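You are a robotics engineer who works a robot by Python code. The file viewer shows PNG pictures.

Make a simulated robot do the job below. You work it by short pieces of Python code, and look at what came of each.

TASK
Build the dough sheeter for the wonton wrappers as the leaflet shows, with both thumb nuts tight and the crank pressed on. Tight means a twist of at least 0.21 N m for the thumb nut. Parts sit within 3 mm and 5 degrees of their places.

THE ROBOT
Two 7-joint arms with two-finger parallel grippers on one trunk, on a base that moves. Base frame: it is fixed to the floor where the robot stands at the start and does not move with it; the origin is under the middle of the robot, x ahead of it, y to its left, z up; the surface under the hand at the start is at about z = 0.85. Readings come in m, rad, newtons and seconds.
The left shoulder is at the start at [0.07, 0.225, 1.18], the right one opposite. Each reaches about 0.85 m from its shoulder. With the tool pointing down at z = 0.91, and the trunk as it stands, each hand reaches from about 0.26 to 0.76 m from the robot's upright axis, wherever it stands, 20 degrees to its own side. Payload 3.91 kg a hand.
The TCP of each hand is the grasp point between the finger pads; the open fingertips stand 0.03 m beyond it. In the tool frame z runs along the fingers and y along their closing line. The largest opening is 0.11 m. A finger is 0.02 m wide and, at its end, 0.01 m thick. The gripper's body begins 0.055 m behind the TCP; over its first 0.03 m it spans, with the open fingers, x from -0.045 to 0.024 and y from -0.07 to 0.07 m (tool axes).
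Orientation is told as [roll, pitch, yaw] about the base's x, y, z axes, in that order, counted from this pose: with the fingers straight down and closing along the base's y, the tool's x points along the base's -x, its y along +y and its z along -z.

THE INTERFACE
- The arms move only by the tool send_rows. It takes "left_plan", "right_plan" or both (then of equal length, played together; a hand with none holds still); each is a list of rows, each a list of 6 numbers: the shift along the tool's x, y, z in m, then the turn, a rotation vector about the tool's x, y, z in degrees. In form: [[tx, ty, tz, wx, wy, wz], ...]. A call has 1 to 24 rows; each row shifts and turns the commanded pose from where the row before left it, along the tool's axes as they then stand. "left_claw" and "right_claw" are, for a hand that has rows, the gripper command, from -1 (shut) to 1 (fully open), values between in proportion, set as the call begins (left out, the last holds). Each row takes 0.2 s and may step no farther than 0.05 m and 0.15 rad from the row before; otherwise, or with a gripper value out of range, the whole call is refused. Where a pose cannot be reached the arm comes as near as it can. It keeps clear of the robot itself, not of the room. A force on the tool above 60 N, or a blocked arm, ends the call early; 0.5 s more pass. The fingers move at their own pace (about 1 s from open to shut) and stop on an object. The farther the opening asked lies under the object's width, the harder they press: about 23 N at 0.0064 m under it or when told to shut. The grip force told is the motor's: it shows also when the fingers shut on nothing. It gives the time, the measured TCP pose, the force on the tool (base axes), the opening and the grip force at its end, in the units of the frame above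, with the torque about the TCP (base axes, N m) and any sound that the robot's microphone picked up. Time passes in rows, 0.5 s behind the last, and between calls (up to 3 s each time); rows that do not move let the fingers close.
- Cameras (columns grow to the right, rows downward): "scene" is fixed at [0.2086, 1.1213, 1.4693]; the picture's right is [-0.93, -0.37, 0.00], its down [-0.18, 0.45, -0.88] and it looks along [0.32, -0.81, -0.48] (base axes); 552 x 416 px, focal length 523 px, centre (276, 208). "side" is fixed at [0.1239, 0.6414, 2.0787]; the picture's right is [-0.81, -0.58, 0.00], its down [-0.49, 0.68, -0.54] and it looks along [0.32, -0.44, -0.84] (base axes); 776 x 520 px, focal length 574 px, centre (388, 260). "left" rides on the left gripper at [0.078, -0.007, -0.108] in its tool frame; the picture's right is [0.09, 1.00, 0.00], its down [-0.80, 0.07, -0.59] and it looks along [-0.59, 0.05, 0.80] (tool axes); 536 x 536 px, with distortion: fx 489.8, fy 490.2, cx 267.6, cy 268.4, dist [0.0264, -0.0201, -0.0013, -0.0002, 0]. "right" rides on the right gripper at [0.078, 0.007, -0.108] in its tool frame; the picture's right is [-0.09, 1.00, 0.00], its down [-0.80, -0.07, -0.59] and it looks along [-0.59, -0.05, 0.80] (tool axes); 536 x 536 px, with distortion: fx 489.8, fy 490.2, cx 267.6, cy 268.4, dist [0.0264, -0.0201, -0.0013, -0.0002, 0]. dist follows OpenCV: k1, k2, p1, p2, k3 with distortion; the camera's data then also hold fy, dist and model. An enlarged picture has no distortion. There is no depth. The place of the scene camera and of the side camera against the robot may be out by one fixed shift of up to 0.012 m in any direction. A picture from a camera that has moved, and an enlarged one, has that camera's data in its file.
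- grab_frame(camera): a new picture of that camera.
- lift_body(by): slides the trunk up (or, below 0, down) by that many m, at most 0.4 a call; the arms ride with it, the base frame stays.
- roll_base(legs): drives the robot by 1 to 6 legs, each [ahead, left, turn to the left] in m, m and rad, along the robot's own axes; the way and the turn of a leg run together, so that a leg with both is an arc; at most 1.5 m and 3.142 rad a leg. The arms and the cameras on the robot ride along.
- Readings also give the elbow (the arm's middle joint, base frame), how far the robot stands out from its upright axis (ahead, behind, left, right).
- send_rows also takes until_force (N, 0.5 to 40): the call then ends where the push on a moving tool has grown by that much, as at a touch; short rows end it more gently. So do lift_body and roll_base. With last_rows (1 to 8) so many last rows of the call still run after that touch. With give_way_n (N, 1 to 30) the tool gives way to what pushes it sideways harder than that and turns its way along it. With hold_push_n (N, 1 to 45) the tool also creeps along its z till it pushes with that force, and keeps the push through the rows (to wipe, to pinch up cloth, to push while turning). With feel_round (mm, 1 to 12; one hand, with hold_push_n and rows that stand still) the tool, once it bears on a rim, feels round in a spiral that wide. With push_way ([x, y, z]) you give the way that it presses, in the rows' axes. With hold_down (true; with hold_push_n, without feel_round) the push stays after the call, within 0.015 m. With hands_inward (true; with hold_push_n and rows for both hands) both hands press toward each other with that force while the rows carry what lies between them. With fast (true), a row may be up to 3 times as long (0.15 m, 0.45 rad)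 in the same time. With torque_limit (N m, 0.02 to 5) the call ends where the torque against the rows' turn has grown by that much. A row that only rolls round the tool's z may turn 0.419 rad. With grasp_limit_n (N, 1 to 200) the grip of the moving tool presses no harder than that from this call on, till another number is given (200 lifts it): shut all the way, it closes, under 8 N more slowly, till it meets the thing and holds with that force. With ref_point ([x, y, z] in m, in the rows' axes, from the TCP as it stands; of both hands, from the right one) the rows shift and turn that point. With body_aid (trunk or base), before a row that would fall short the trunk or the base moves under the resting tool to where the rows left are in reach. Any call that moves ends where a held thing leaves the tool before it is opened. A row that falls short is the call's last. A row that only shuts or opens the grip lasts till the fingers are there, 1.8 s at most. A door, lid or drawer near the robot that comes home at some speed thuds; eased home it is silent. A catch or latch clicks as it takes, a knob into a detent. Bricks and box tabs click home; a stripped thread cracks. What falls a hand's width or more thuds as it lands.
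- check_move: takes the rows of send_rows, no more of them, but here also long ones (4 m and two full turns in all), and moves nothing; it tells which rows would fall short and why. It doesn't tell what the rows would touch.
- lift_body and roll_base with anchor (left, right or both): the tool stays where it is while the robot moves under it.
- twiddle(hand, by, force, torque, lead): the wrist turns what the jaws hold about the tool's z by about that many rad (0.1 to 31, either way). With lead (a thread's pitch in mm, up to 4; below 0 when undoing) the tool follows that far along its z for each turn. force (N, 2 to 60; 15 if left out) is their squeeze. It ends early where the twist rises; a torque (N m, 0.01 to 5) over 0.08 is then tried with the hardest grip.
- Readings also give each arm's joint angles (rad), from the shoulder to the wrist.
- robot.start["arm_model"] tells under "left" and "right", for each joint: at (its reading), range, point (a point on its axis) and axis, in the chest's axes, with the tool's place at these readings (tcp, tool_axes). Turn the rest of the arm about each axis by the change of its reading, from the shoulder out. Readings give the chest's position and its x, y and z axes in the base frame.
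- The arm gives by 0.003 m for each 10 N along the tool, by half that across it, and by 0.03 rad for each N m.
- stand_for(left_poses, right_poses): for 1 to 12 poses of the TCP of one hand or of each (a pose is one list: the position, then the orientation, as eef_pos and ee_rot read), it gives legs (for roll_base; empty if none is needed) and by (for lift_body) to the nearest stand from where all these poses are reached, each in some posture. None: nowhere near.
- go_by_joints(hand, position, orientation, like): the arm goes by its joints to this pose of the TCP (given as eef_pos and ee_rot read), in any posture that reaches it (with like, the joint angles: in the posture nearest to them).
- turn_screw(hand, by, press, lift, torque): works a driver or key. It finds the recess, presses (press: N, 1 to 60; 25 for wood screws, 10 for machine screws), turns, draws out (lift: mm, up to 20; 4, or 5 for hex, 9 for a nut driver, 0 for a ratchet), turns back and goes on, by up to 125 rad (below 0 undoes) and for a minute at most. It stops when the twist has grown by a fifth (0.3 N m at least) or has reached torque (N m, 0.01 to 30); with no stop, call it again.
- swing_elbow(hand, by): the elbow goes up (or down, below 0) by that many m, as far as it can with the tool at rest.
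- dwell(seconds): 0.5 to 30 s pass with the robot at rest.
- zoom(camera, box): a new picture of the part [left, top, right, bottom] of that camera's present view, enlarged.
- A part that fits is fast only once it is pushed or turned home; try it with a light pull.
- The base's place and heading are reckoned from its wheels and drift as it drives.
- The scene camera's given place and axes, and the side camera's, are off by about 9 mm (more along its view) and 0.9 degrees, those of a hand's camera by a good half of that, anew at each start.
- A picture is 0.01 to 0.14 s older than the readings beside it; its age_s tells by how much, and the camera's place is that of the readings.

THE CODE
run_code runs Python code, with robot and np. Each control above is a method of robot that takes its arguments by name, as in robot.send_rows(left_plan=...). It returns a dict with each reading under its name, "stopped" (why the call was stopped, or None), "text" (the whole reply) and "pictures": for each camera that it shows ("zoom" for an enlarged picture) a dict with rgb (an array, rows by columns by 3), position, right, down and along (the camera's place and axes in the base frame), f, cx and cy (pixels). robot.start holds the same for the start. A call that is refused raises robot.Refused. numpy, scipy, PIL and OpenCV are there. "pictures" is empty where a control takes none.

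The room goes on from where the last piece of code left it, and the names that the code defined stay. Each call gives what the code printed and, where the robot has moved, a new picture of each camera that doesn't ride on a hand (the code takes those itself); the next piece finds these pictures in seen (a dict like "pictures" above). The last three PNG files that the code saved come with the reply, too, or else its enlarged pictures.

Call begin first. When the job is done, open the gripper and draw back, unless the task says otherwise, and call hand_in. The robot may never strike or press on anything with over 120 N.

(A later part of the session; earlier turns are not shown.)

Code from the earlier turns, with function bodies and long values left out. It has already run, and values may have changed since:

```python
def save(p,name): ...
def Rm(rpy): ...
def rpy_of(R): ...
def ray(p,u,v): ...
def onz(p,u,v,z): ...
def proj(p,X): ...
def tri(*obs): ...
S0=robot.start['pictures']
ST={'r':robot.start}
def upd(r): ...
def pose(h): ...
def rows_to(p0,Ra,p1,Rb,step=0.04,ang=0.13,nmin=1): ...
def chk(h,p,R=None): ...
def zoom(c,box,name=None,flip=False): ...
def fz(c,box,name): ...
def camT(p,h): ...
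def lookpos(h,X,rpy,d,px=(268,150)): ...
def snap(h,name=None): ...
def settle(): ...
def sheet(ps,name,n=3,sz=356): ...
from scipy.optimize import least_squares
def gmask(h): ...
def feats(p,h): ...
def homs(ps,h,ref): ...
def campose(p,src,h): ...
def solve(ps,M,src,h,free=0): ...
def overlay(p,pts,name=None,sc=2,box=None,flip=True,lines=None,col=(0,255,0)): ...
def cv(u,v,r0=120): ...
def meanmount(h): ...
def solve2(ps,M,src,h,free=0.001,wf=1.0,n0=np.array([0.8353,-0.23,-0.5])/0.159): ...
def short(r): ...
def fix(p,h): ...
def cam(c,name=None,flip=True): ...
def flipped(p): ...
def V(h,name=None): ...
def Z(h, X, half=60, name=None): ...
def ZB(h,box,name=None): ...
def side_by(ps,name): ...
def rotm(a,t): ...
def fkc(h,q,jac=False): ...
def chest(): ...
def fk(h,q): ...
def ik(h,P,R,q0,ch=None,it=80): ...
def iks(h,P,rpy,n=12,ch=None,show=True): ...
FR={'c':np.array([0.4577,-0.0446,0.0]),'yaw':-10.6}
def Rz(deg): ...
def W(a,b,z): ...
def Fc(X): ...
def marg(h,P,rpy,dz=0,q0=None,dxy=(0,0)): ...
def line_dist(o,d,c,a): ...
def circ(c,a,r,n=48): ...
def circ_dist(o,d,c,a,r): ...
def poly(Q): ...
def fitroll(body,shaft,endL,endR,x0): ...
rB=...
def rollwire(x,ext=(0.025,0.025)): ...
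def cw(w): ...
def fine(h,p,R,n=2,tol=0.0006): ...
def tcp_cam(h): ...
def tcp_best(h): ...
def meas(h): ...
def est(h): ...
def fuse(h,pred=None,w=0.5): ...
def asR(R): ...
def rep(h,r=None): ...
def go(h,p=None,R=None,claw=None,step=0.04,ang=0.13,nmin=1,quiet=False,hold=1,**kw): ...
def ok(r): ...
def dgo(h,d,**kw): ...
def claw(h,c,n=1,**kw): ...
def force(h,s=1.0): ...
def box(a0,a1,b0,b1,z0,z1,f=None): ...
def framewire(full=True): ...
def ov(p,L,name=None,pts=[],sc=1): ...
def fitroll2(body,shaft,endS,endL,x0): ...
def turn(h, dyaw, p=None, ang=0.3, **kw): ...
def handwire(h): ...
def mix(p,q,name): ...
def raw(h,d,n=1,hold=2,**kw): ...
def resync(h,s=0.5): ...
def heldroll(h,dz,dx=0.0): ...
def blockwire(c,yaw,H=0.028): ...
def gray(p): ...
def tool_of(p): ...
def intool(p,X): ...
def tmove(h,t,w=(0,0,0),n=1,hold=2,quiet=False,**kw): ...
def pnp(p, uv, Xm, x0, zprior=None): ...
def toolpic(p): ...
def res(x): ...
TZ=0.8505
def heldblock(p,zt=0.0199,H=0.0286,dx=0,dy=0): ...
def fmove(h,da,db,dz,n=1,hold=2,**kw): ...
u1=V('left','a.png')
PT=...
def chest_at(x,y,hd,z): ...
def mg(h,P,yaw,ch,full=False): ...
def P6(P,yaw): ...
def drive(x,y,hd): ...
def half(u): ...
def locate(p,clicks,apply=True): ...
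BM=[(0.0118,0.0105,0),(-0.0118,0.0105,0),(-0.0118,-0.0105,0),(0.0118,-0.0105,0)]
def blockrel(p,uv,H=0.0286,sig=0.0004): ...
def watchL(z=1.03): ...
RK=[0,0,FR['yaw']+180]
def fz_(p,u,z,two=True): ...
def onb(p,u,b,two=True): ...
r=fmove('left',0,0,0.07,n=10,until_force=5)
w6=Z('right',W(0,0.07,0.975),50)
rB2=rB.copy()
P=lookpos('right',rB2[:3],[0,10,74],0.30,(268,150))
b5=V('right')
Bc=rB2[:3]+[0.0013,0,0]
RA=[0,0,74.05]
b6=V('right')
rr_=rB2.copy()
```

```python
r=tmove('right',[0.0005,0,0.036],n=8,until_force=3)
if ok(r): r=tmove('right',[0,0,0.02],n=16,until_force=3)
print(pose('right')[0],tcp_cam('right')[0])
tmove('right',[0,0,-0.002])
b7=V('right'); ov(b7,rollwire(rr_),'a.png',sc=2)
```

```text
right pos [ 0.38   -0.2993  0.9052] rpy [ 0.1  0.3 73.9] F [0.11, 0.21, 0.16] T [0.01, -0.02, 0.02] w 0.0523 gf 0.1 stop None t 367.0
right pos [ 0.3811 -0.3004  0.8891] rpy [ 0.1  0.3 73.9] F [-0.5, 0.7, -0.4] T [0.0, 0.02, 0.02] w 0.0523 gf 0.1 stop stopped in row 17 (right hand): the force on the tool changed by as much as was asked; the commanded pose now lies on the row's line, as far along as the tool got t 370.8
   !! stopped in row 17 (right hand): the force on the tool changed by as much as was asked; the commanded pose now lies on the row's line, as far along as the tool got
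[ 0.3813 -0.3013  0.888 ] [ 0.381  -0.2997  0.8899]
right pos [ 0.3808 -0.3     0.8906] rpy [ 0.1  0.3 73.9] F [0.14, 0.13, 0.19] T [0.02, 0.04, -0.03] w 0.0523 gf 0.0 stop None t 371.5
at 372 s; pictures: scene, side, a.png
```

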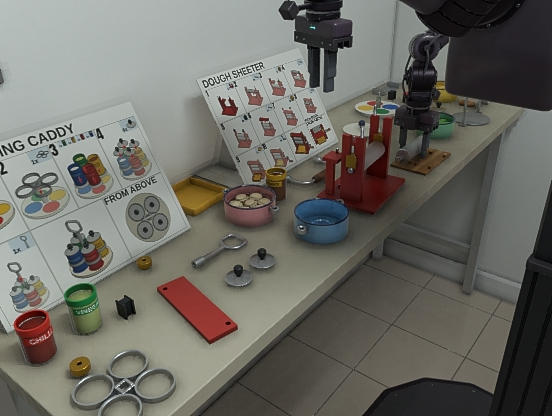

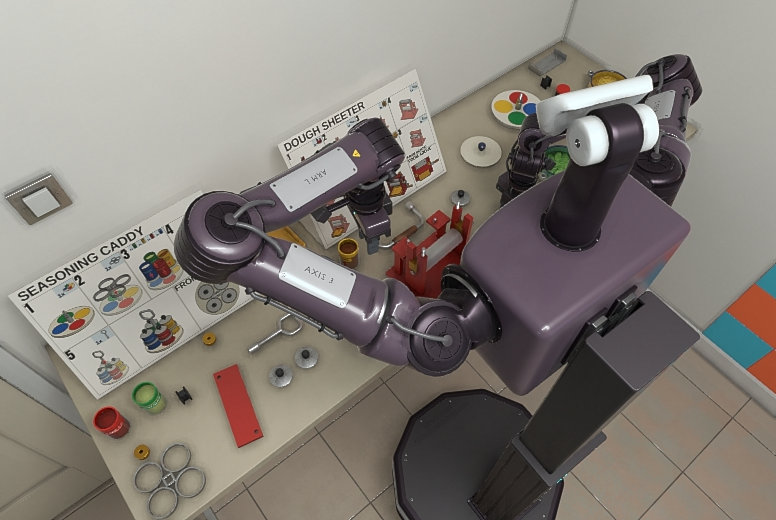

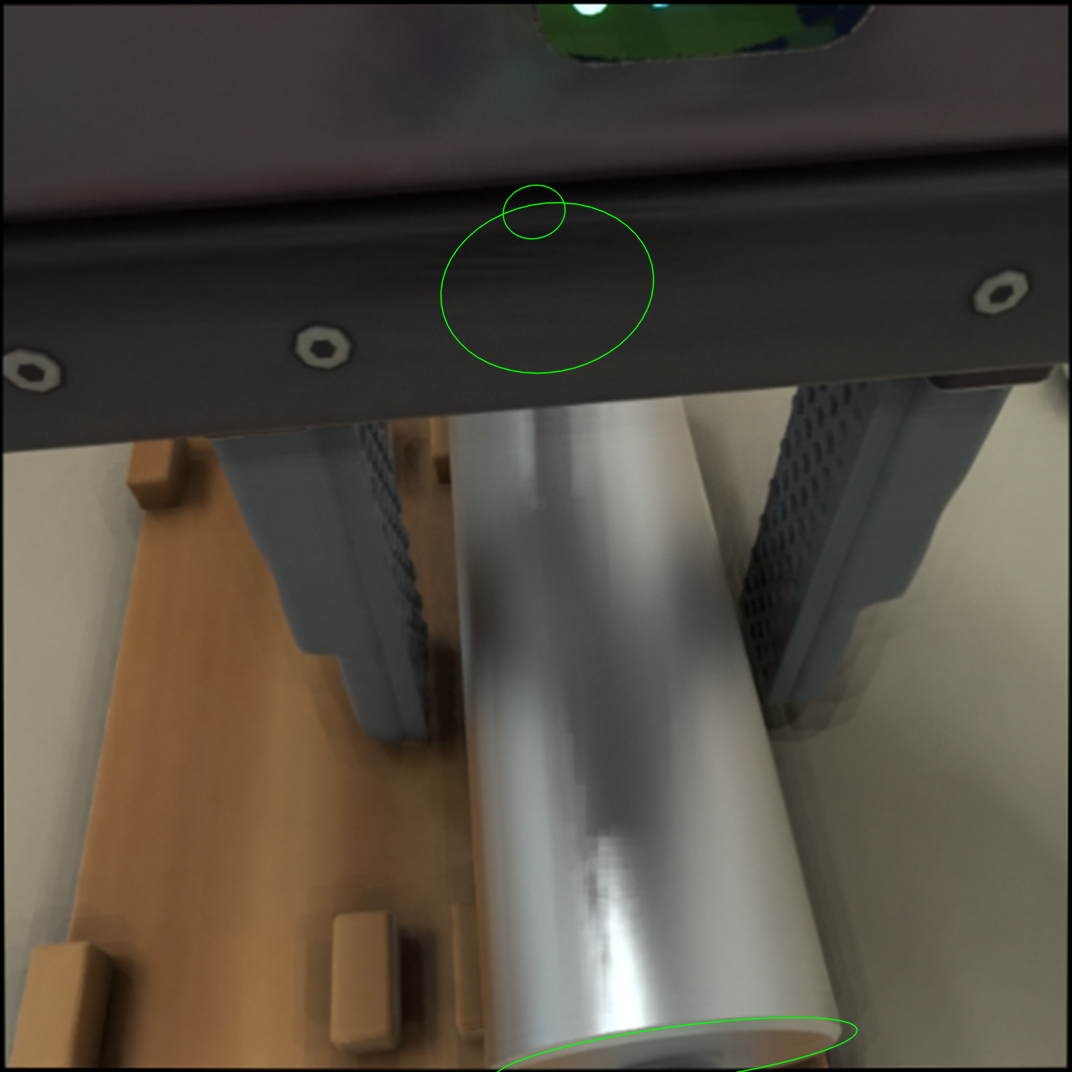

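```python
def rollintool(p,body,end):
    t=toolpic(p)
    def res(x):
        c=x[:3]; a=Rz(x[3])@[1,0,0]
        return np.array([line_dist(*ray(t,*half(o)),c,a)-0.0197 for o in body]+[circ_dist(*ray(t,*half(o)),c+a*0.0617,a,0.0197) for o in end]+[(x[2]-0.0115)*0.1])*1000
    s=least_squares(res,[0,0,0.012,0],x_scale=[.001,.001,.001,1]); print(s.x,s.fun.round(1)); return s.x
xx=rollintool(b7,[(449,430),(487,1050),(686,410),(838,1005)],[(660,1027),(560,1044),(780,1017)])
tmove('right',[xx[0],xx[1],0])
claw('right',-1,1)
zg=est('right')[0][2]
tmove('right',[0,0,-0.02],n=6); force('right')
mref=V('right','a.png')
```

```text
[-0.0009 -0.0001  0.009   0.1229] [ 0.1 -0.   0.1 -0.1  0.1  0.   0.1 -0.3]
right pos [ 0.3808 -0.2992  0.8907] rpy [ 0.1  0.3 73.9] F [-0.08, -0.09, -0.06] T [-0.02, -0.04, 0.04] w 0.0523 gf 0.0 stop None t 372.2
right pos [ 0.3809 -0.2992  0.8907] rpy [ 0.1  0.4 73.8] F [-0.55, 0.15, 0.12] T [-0.1, 0.02, 0.01] w 0.0394 gf 22.9 stop None t 373.4
right pos [ 0.3801 -0.299   0.9106] rpy [ 0.1  0.3 73.9] F [0.03, -0.14, -5.8] T [-0.02, 0.0, 0.0] w 0.0394 gf 22.4 stop None t 375.5
right mean F [-0.07, 0.0, -5.98] T [0.0, -0.02, -0.04] w 0.0394
at 376 s; pictures: scene, side, a.png
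```

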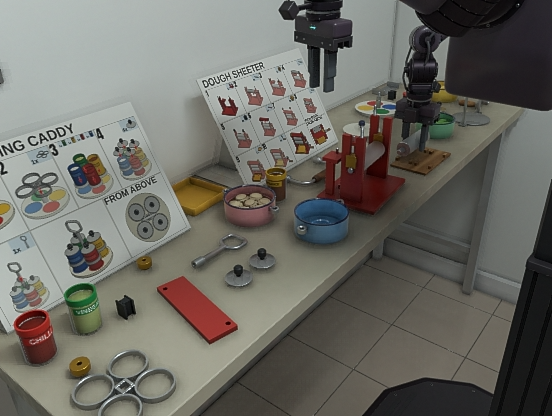

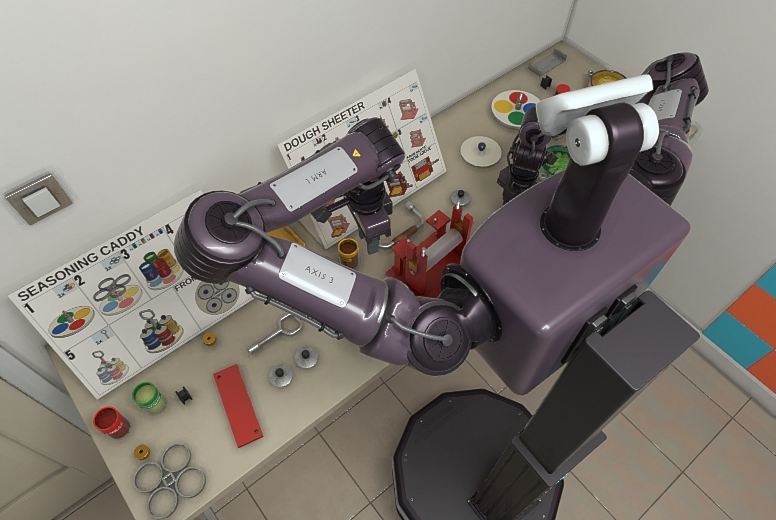

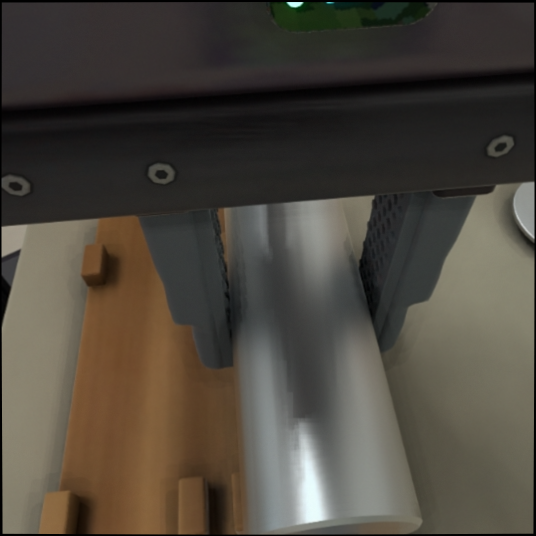

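```python
RF=[0,0,FR['yaw']+90]
chk('right',[0.385,-0.285,1.105],RF)
r=go('right',[0.385,-0.285,1.105],RF,step=0.008)
mix(mref,V('right'),'b.png')
def watchNearL():
    rl=[0,-22,FR['yaw']-90]; P=lookpos('left',W(0,0.076,1.04),rl,0.30,(268,170)); return go('left',P,rl,step=0.02,ang=0.1,claw=1)
watchNearL()
if ok(r): r=go('right',W(0,0,1.105),RF,step=0.007)
if ok(r): r=go('right',W(0,0,1.07),RF,step=0.005)
if ok(r): r=go('right',W(0,0,1.05),RF,step=0.004,until_force=3)
l2=Z('left',W(0,0.076,1.03),60); ov(l2,framewire()+rollwire(heldroll('right',0.0105),(0.025,0.025)),'a.png',sc=2)
```

```text
every row is in reach
right pos [ 0.3843 -0.2851  1.1046] rpy [-0.   0.  79.3] F [-0.6, 0.6, -5.7] T [-0.02, 0.0, 0.0] w 0.0394 gf 22.8 stop None t 382.3
left pos [0.4848 0.1347 1.1729] rpy [   0.   -22.1 -100.8] F [0.4, 0.4, -0.5] T [0.04, 0.01, 0.02] w 0.1096 gf 0.1 stop None t 384.1
right pos [ 0.4563 -0.0451  1.1048] rpy [-0.1  0.1 79.3] F [-0.1, 0.4, -6.6] T [-0.04, 0.01, 0.01] w 0.0394 gf 22.6 stop None t 393.5
right pos [ 0.4565 -0.0447  1.0698] rpy [-0.1  0.1 79.3] F [0.4, 0.3, -6.5] T [-0.01, -0.01, -0.01] w 0.0394 gf 22.9 stop None t 395.3
right pos [ 0.4555 -0.0451  1.0499] rpy [-0.   0.1 79.3] F [-0.8, 0.6, -6.2] T [-0.01, 0.02, -0.01] w 0.0394 gf 23.0 stop None t 396.7
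at 397 s; pictures: scene, side, b.png, a.png
```

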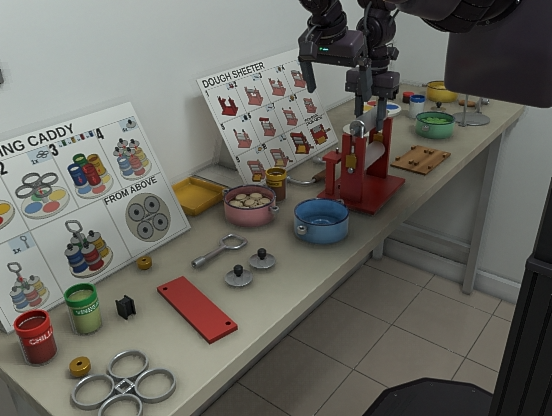

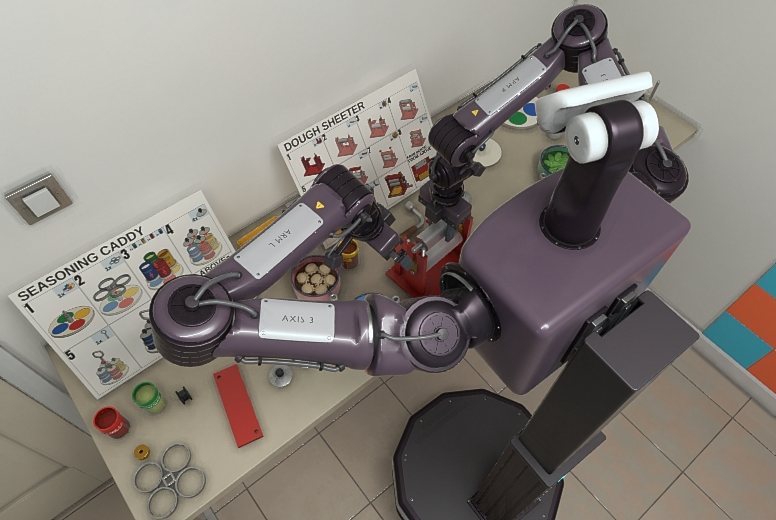

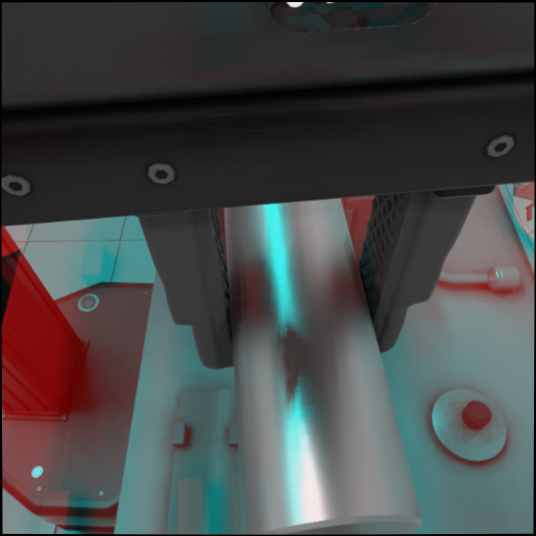

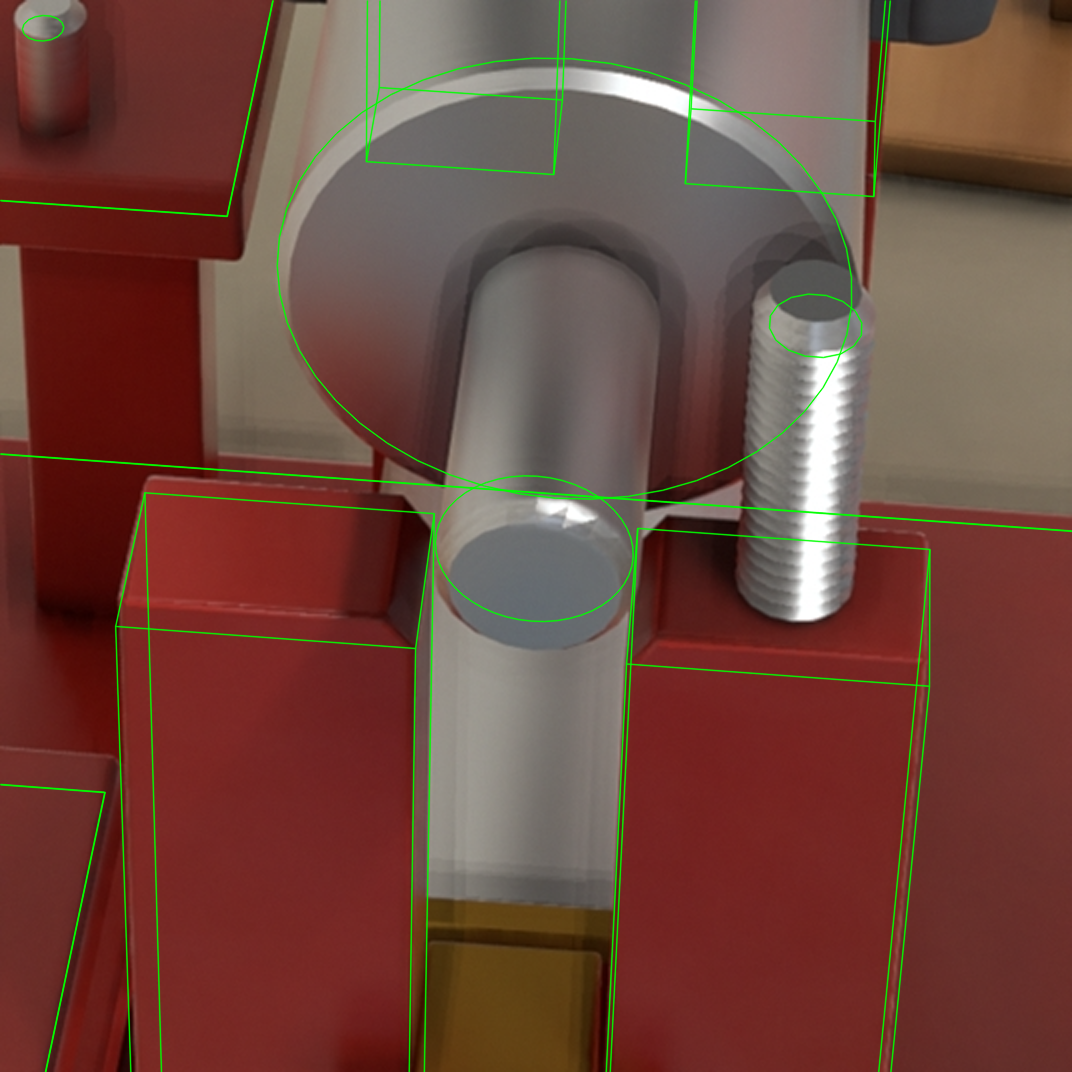

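```python
fmove('right',0.0005,-0.0012,-0.001)
r=fmove('right',0,0,-0.024,n=12,until_force=3)
if ok(r): r=fmove('right',0,0,-0.034,n=20,until_force=5)
force('right'); print(Fc(est('right')[0]))
l3=Z('left',W(0,0.076,0.99),60,'a.png'); V('right','b.png')
```

```text
right pos [ 0.4554 -0.0465  1.049 ] rpy [-0.   0.1 79.3] F [-0.02, -0.03, -5.97] T [-0.02, 0.0, 0.02] w 0.0394 gf 22.9 stop None t 397.6
right pos [ 0.4563 -0.0468  1.0299] rpy [-0.1  0.2 79.3] F [0.7, -0.2, -5.3] T [-0.06, -0.02, -0.02] w 0.0394 gf 22.3 stop stopped in row 11 (right hand): the force on the tool changed by as much as was asked; the commanded pose now lies on the row's line, as far along as the tool got t 400.4
   !! stopped in row 11 (right hand): the force on the tool changed by as much as was asked; the commanded pose now lies on the row's line, as far along as the tool got
right mean F [1.59, 0.22, -5.99] T [0.01, -0.03, 0.03] w 0.0394
[ 0.0001 -0.0017  1.0299]
at 401 s; pictures: scene, side, a.png, b.png
```

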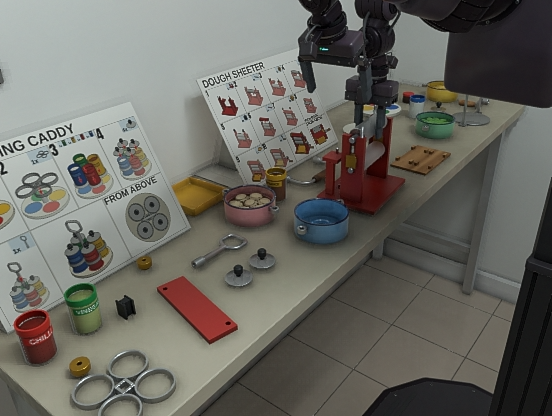

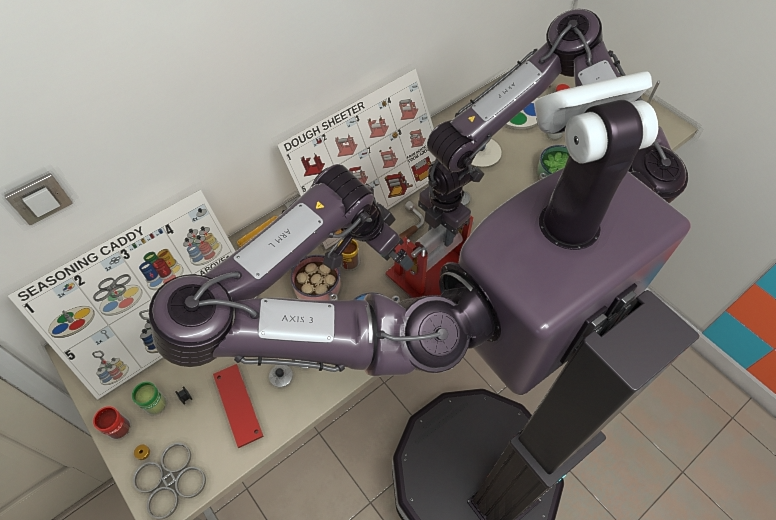

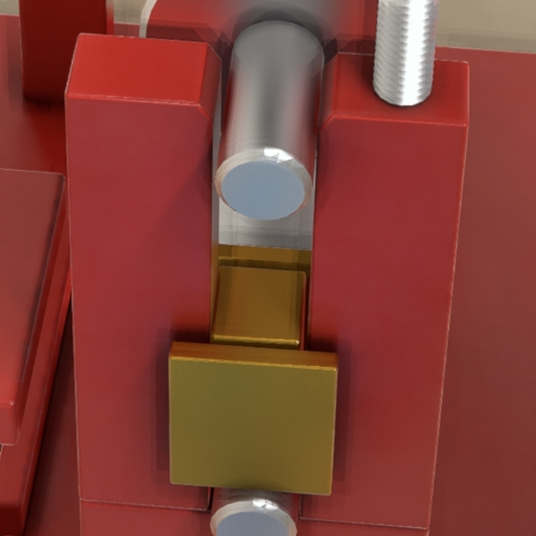

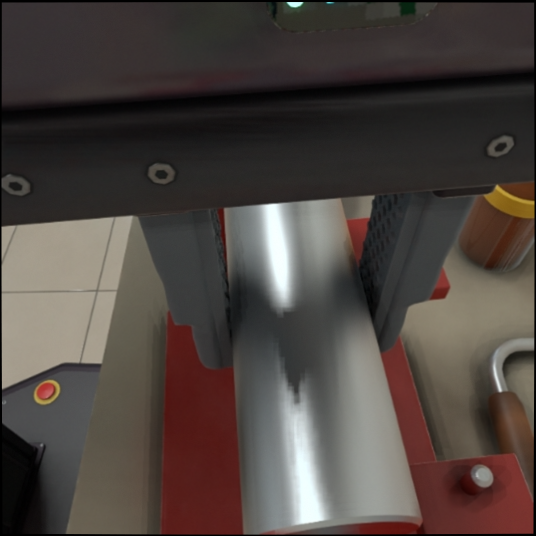

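```python
fmove('right',0.0007,0.0003,0)
r=fmove('right',0,0,-0.038,n=20,until_force=5)
force('right'); print(Fc(est('right')[0]))
l3=Z('left',W(0,0.076,0.98),60,'a.png'); V('right','b.png')
```

```text
right pos [ 0.4565 -0.0463  1.0299] rpy [-0.1  0.2 79.3] F [0.7, -0.28, -6.24] T [-0.01, 0.0, -0.05] w 0.0394 gf 22.7 stop None t 402.1
right pos [ 0.4567 -0.0452  0.9975] rpy [-0.   0.2 79.4] F [-0.3, 0.2, -4.6] T [-0.03, -0.01, -0.01] w 0.0394 gf 22.5 stop stopped in row 19 (right hand): the force on the tool changed by as much as was asked; the commanded pose now lies on the row's line, as far along as the tool got t 406.4
   !! stopped in row 19 (right hand): the force on the tool changed by as much as was asked; the commanded pose now lies on the row's line, as far along as the tool got
right mean F [-0.28, -0.01, -4.09] T [-0.06, -0.01, 0.0] w 0.0394
[ 0.0002 -0.0001  0.9975]
at 407 s; pictures: scene, side, a.png, b.png
```

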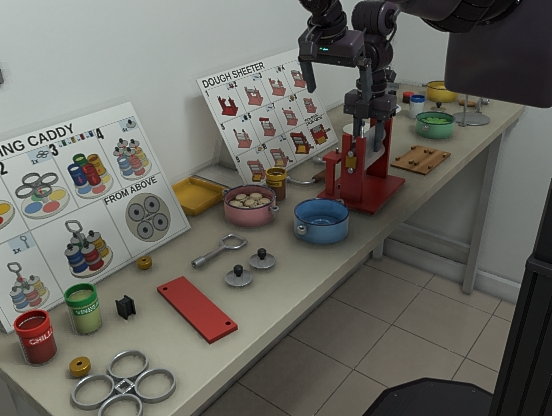

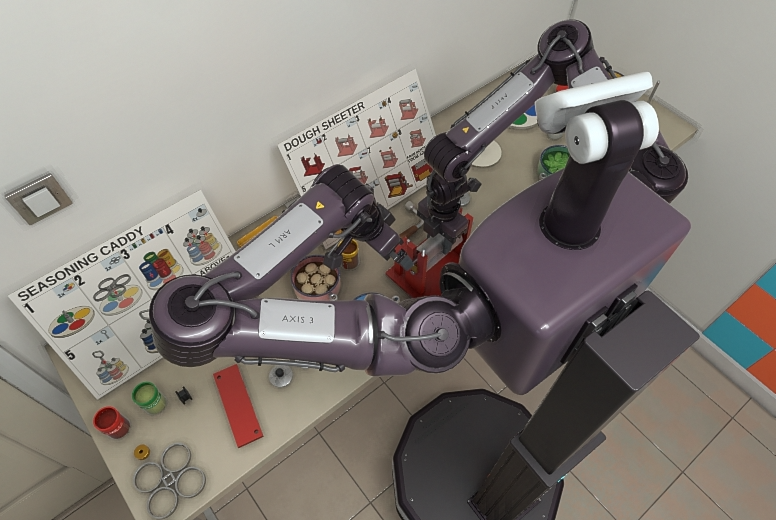

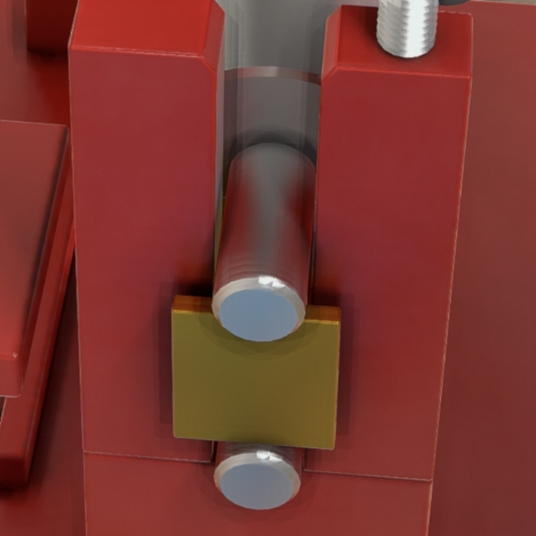

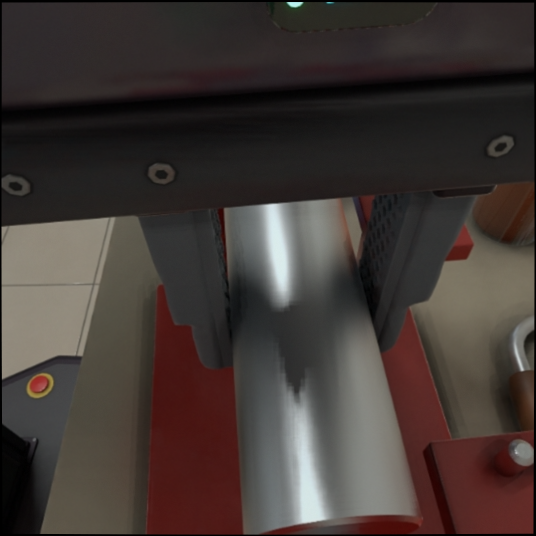

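```python
raw('right',[0,0,-0.0012],1,2)
claw('right',cw(0.056),2)
r=fmove('right',0,0,0.045,n=6,until_force=4)
if ok(r): go('right',W(0,-0.02,1.13),RF,step=0.02)
watchL()
go('left',[0.60,0.35,1.15],[0,0,-60],step=0.03)
X=PT['black']; rl=[0,3,-25]
P=lookpos('left',X,rl,0.25,(268,170)); print(P,marg('left',P,rl))
go('left',P+[-0.02,-0.02,0.08],rl,step=0.03,claw=cw(0.04)); go('left',P,rl,step=0.02)
w2=Z('left',X,70,'a.png'); Z('right',W(0,0,0.98),110,'b.png')
```

```text
right pos [ 0.4563 -0.0459  0.9968] rpy [ 0.2 -0.1 79.3] F [-0.33, -0.18, -0.79] T [0.0, 0.0, 0.02] w 0.0554 gf 0.0 stop None t 409.1
right pos [ 0.4559 -0.0455  1.0421] rpy [ 0.2 -0.2 79.3] F [0.19, 0.32, 0.42] T [0.02, -0.03, -0.02] w 0.0554 gf 0.2 stop None t 411.5
right pos [ 0.4524 -0.0649  1.1296] rpy [-0.1  0.1 79.7] F [-0.3, -0.1, -0.2] T [0.0, 0.03, -0.01] w 0.0554 gf 0.1 stop None t 413.2
[-0.0088 -0.1389  1.199 ] 0.18
right pos [ 0.4222 -0.1814  1.2015] rpy [ -0.5 -28.2  79.8] F [-0.1, -0.5, 0.5] T [0.02, 0.02, -0.01] w 0.1099 gf 0.0 stop None t 415.7
left pos [0.5996 0.3498 1.1496] rpy [  0.1  -0.2 -60.1] F [-0.7, -0.2, -0.9] T [-0.05, -0.01, -0.01] w 0.1096 gf 0.0 stop None t 418.9
[0.7079 0.5559 1.0016] 0.21
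left pos [0.6881 0.5356 1.0815] rpy [ -0.1   2.9 -24.9] F [-0.7, 0.2, 0.3] T [0.01, -0.02, 0.0] w 0.0405 gf 0.2 stop None t 421.5
left pos [0.7084 0.5568 1.0022] rpy [ -0.2   3.  -24.9] F [0.1, -0.2, 0.4] T [0.0, 0.02, -0.04] w 0.0405 gf 0.2 stop None t 423.1
at 423 s; pictures: scene, side, a.png, b.png
```

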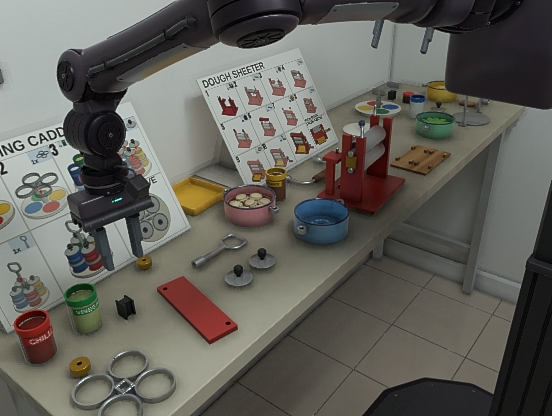

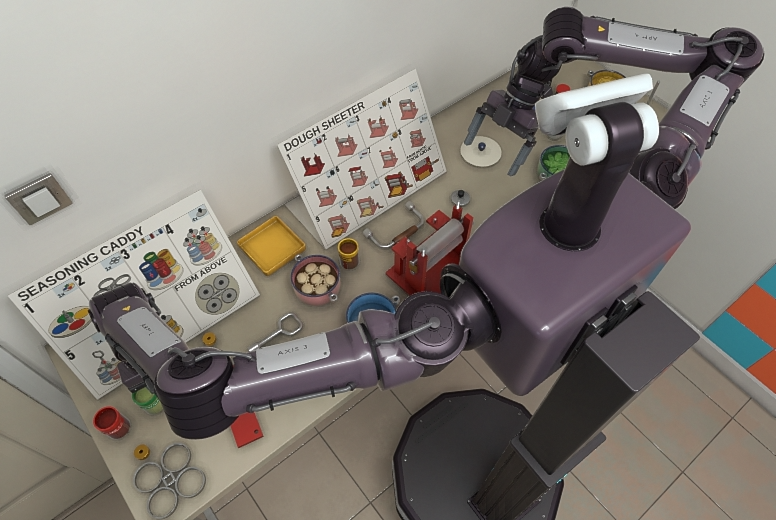

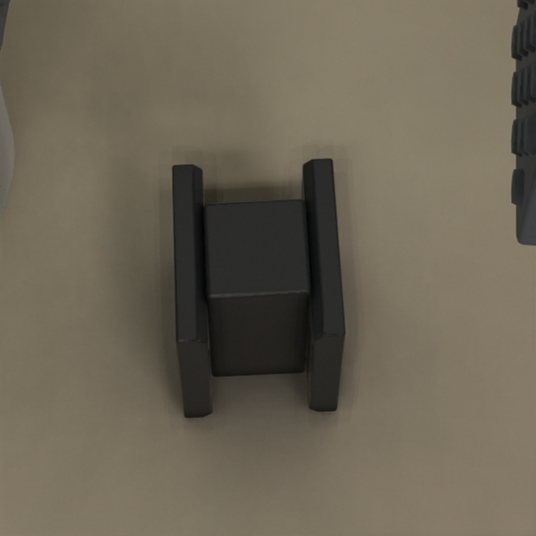

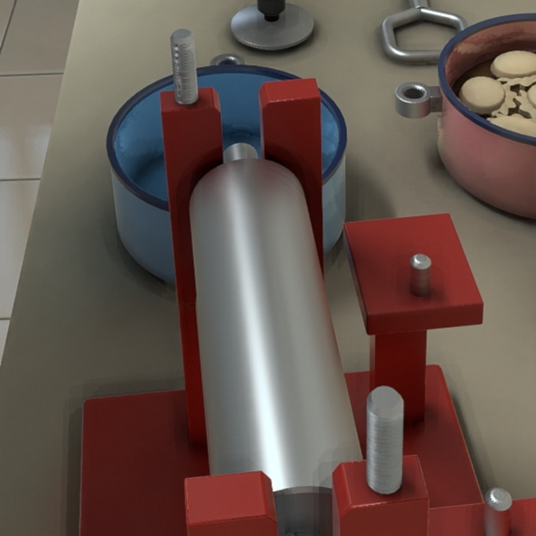

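```python
def fitblock(p,top,bot,x0):
    def res(x):
        f=lambda a,b,z:np.array([x[0],x[1],TZ])+Rz(x[2])@np.array([a,b,z])
        return np.concatenate([proj(p,f(m[0],m[1],x[3]))-u for m,u in zip(BM,np.array(top,float))]+[proj(p,f(m[0],m[1],0.0003))-u for m,u in zip(BM[1:3],np.array(bot,float))])
    s=least_squares(res,x0,x_scale=[.001,.001,1,.001]); print(s.x,s.fun.round(1)); return s.x
xk=fitblock(w2,[(172,165),(177,341),(345,334),(333,158)],[(185,417),(337,411)],[0.729,0.549,-20,0.031])
print(tri((u1,187,313),(S0['scene'],81,294),(S0['side'],147,391)))
print(onz(u1,160,312,0.92),onz(u1,214,314,0.92))
HK=0.0315; ck=np.array([xk[0],xk[1],TZ+HK]); RB=[0,0,xk[2]]
go('left',ck+[0,0,0.08],RB,claw=cw(0.029),step=0.015); go('left',ck+[0,0,0.04],RB,step=0.005,until_force=3)
w3=Z('left',ck,80,'a.png'); Z('scene',ck+[0,0,0.04],70,'b.png')
```

```text
[  0.7315   0.5493 -17.5524   0.0316] [ 0.8  0.1 -0.4 -0.   0.6 -0.6 -0.2  0.4 -0.4  0.5 -0.4 -0.4]
(array([0.7742, 0.5948, 0.9214]), [0.002782720443123334, 0.003981893706690943, 0.004441687137682254])
[0.7722 0.6224 0.92  ] [0.7783 0.5738 0.92  ]
left pos [0.7308 0.549  0.9615] rpy [  0.1   0.1 -17.8] F [0.3, -0.4, 0.2] T [0.0, -0.04, 0.01] w 0.0293 gf 0.0 stop None t 424.6
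left pos [0.7317 0.5489 0.9217] rpy [  0.    0.2 -17.5] F [-0.4, -0.7, 0.4] T [0.03, -0.02, -0.02] w 0.0293 gf 0.1 stop None t 426.6
at 427 s; pictures: scene, side, a.png, b.png
```

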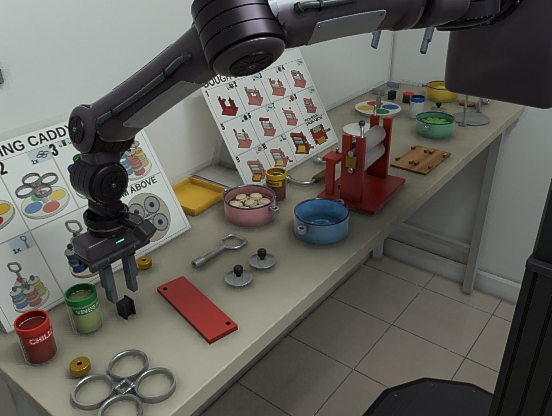

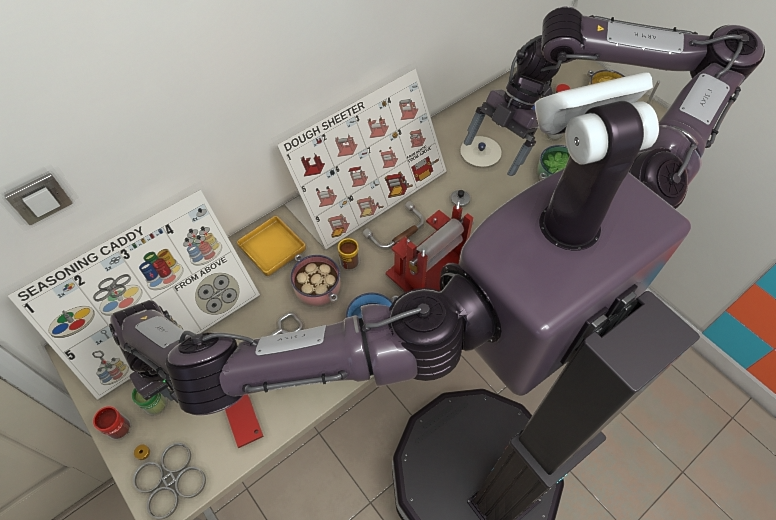

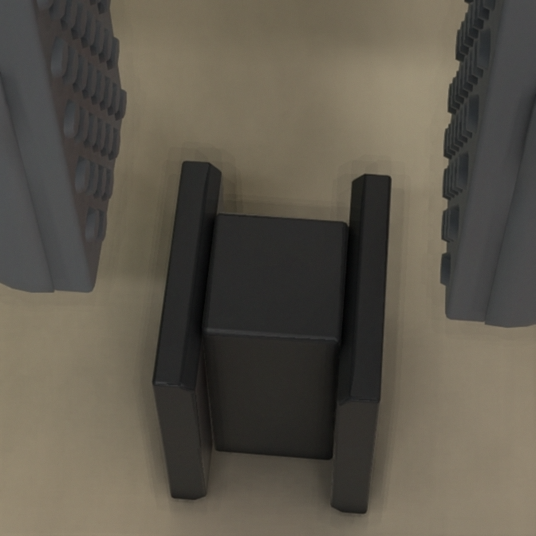

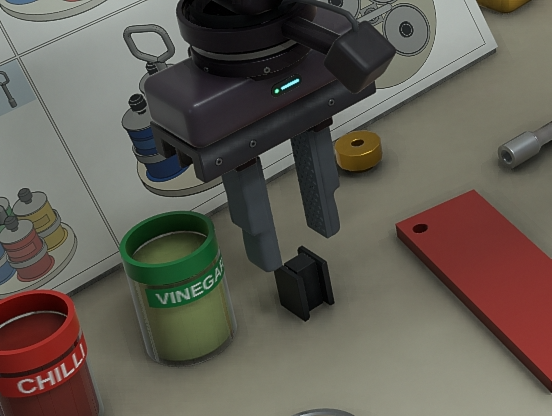

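```python
t,dy=blockrel(w3,[(183,161),(152,384),(380,402),(392,176)],HK)
tmove('left',[t[0],t[1],0],[0,0,-dy])
r=tmove('left',[0,0,t[2]-0.018],n=5,until_force=3)
claw('left',-1,1,grasp_limit_n=15)
tmove('left',[0,0,-0.06],n=6)
w4=ZB('left',[170,290,330,450]); ov(w4,heldblock(w4,0.018,HK),'c.png')
if ST['r']['left_grip_width']>0.018:
    go('left',[0.70,0.52,1.08],[0,0,-17],step=0.015)
    turn('left',-92,[0.60,0.28,1.14],step=0.015,ang=0.08)
    go('left',W(0.002,0.075,1.125),RK,step=0.015,ang=0.08)
    go('left',W(0.002,0.075,1.09),RK,step=0.008); go('left',W(0.002,0.075,1.081),RK,step=0.004,until_force=2.5)
    w5=ZB('left',[160,310,350,500]); ov(w5,[],'a.png',sc=2)
    w6=Z('right',W(0,0.07,1.035),42); ov(w6,[],'b.png',sc=2)
```

```text
block [  0.7306   0.5484   0.8816 -17.6134] [-0.5 -0.5 -0.5  0.   0.6  0.4  0.3 -0.1 -0.9] in tool [ 0.0017 -0.0001  0.0394] dyaw -0.14803117814927802
left pos [0.7306 0.5496 0.9221] rpy [  0.1   0.2 -17.6] F [-0.33, -0.5, -0.67] T [-0.01, 0.04, -0.03] w 0.0293 gf 0.0 stop None t 427.2
left pos [0.7304 0.5491 0.9006] rpy [  0.1   0.2 -17.5] F [-0.31, -0.57, -0.22] T [0.0, 0.02, 0.02] w 0.0293 gf 0.0 stop None t 428.9
left pos [0.7305 0.5492 0.9007] rpy [  0.2   0.  -17.4] F [0.14, 0.15, 0.37] T [-0.02, 0.01, -0.01] w 0.0204 gf 13.5 stop None t 430.4
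left pos [0.7304 0.5494 0.9603] rpy [  0.2  -0.  -17.5] F [0.26, -0.12, -0.07] T [0.0, -0.01, 0.0] w 0.0204 gf 13.2 stop None t 432.7
left pos [0.6992 0.52   1.0803] rpy [ -0.    0.1 -17.2] F [-0.5, -0.7, -1.4] T [-0.01, 0.03, 0.02] w 0.0204 gf 13.6 stop None t 435.1
left pos [0.6    0.2797 1.1408] rpy [  -0.     0.1 -109.3] F [-0.1, 0.6, 0.6] T [-0.03, -0.01, 0.01] w 0.0204 gf 14.2 stop None t 440.4
left pos [0.4725 0.0287 1.1256] rpy [  0.2  -0.2 169.3] F [-0.4, -0.3, -0.9] T [-0.01, 0.03, 0.02] w 0.0204 gf 13.2 stop None t 444.9
left pos [0.472  0.0287 1.0903] rpy [ -0.2   0.1 169.4] F [0.1, -0.1, 0.2] T [-0.01, 0.01, 0.03] w 0.0204 gf 13.2 stop None t 446.5
left pos [0.4725 0.0282 1.0809] rpy [ -0.2   0.2 169.4] F [0.2, 0.4, -0.5] T [-0.02, 0.02, 0.02] w 0.0204 gf 13.5 stop None t 447.4
at 447 s; pictures: scene, side, c.png, a.png, b.png
```

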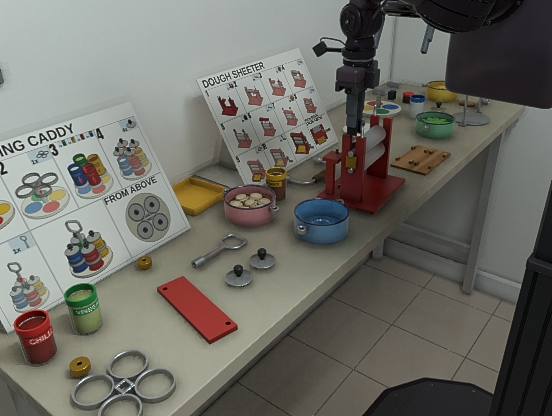

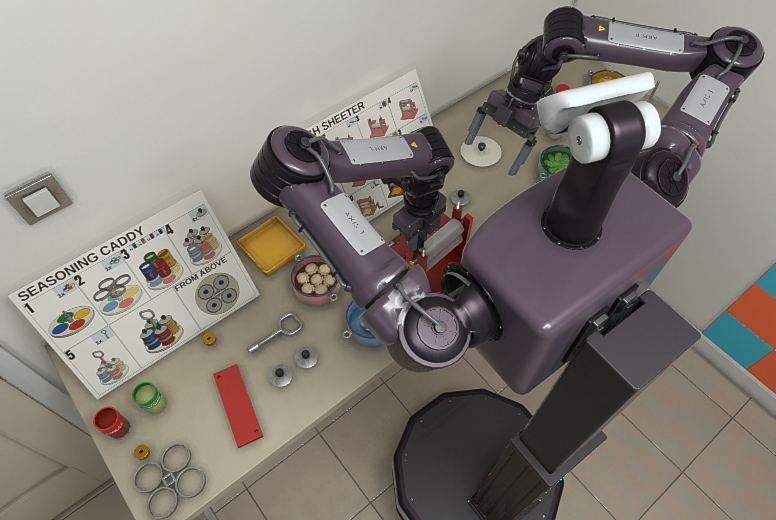

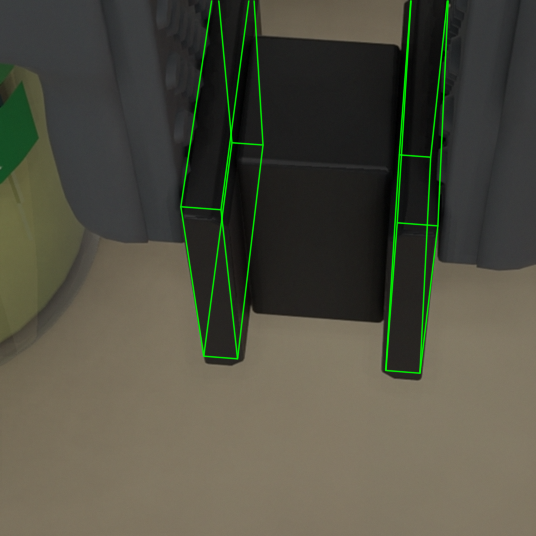

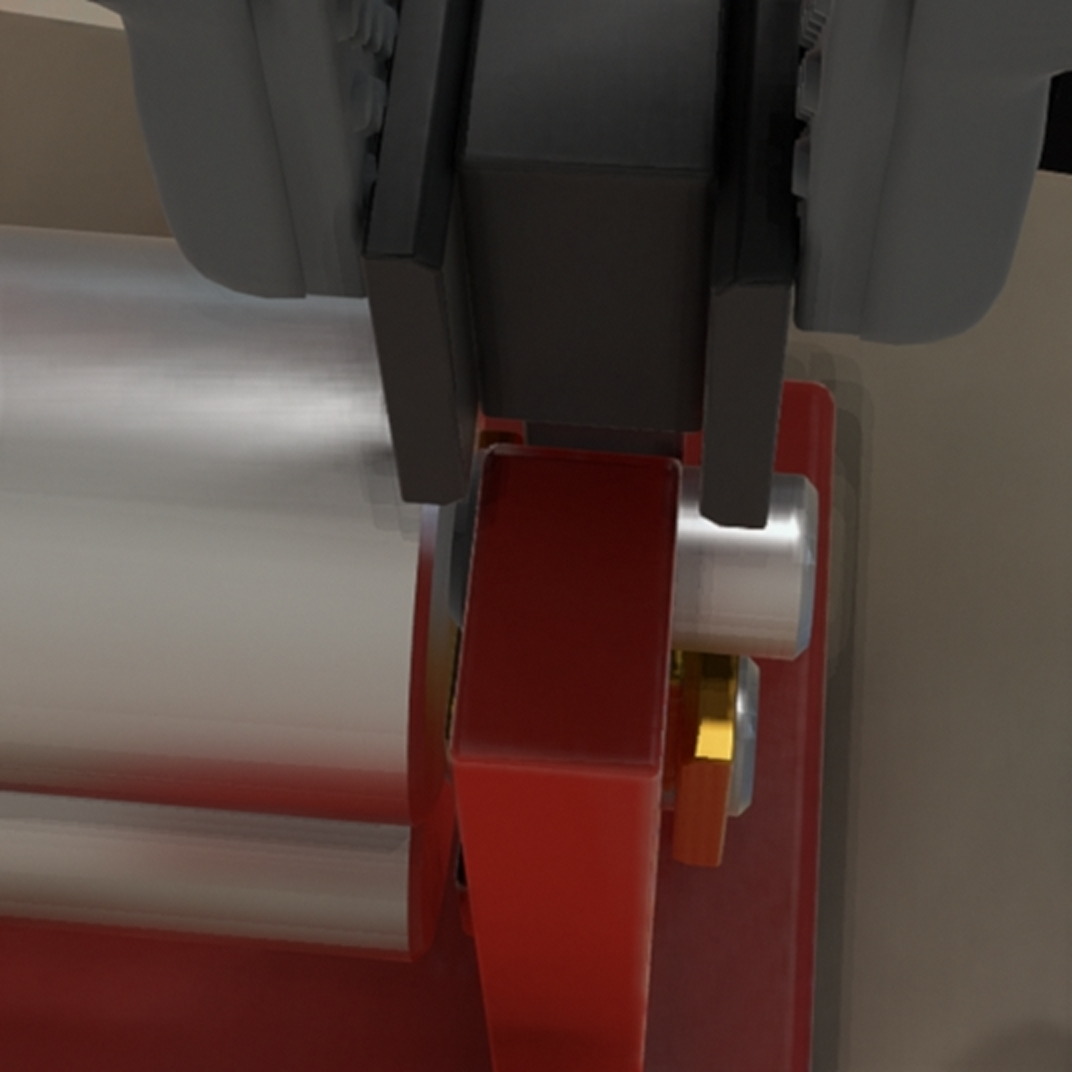

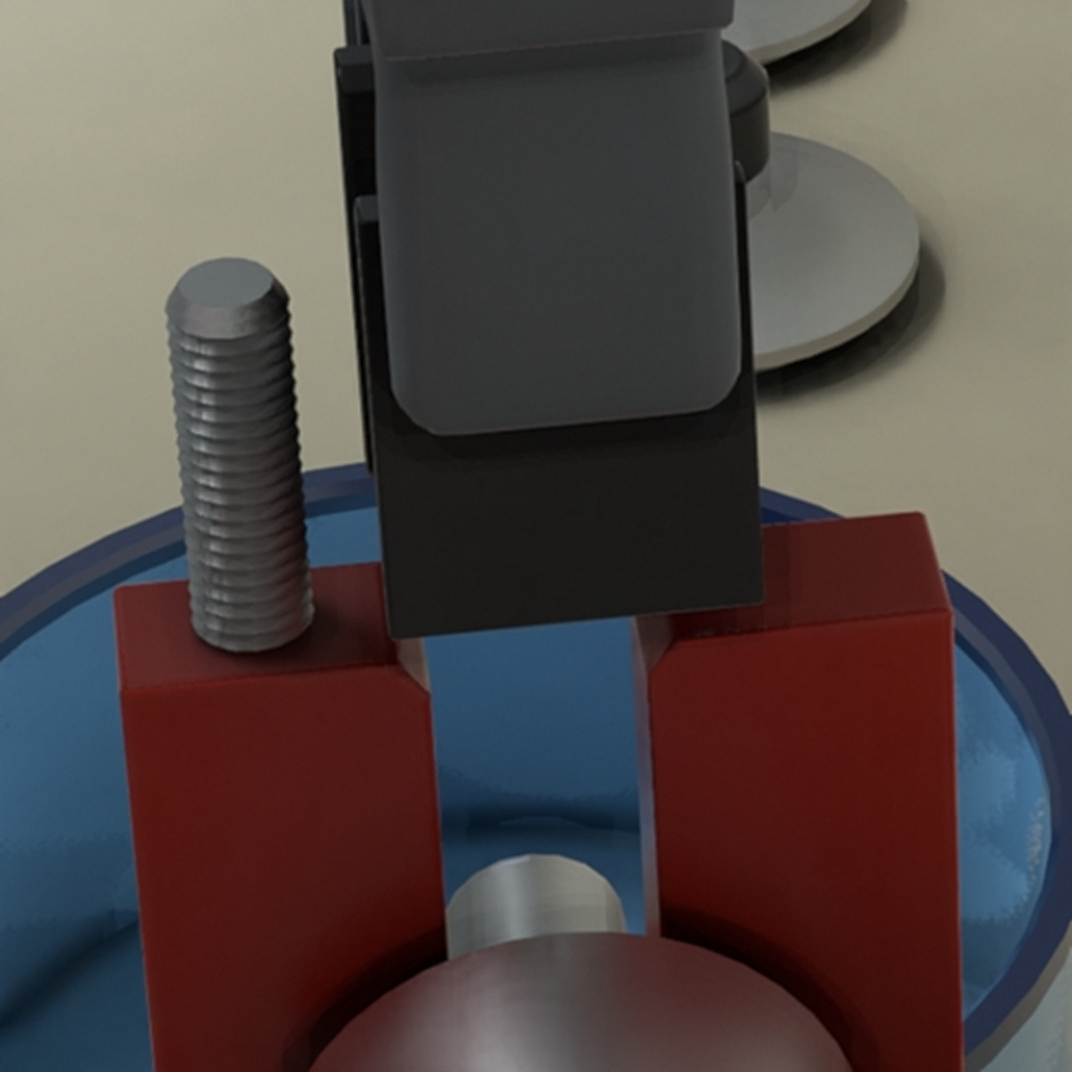

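```python
zb=tool_of(w5)[0][2]-0.0500
blk=np.mean([fz_(w5,u,zb) for u in [(404,503),(767,528)]],0); post=np.mean([fz_(w5,u,1.0255) for u in [(450,757),(661,773),(483,450),(682,463)]],0)
db=post[1]-blk[1]
blk=np.mean([onb(w6,u,0.0658) for u in [(390,640),(765,603)]],0); post=np.mean([onb(w6,u,0.070) for u in [(120,692),(953,612)]],0)
da=post[0]-blk[0]; print(da,db)
fmove('left',da,db,-0.001)
r=fmove('left',0,0,-0.014,n=10,until_force=3)
if ok(r): r=fmove('left',0,0,-0.029,n=20,until_force=4)
force('left')
w5=V('left','a.png'); w6=Z('right',W(0,0.07,1.02),45,'b.png')
```

```text
-0.002354046909314747 -0.0006276512088844027
left pos [0.4704 0.027  1.0796] rpy [ -0.2   0.2 169.4] F [0.0, -0.04, -0.03] T [-0.01, 0.04, 0.05] w 0.0204 gf 13.5 stop None t 448.7
left pos [0.4707 0.0275 1.0657] rpy [ -0.2   0.2 169.4] F [-0.04, -0.01, -0.2] T [-0.01, 0.0, -0.01] w 0.0204 gf 13.7 stop None t 451.2
left pos [0.4704 0.0283 1.0434] rpy [ -0.1   0.1 169.4] F [0.6, -1.4, -1.4] T [-0.05, -0.02, -0.02] w 0.0204 gf 13.3 stop stopped in row 18 (left hand): the force on the tool changed by as much as was asked; the commanded pose now lies on the row's line, as far along as the tool got t 455.4
   !! stopped in row 18 (left hand): the force on the tool changed by as much as was asked; the commanded pose now lies on the row's line, as far along as the tool got
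left mean F [0.36, -1.58, -0.58] T [-0.06, 0.02, -0.02] w 0.0204
at 456 s; pictures: scene, side, a.png, b.png
```

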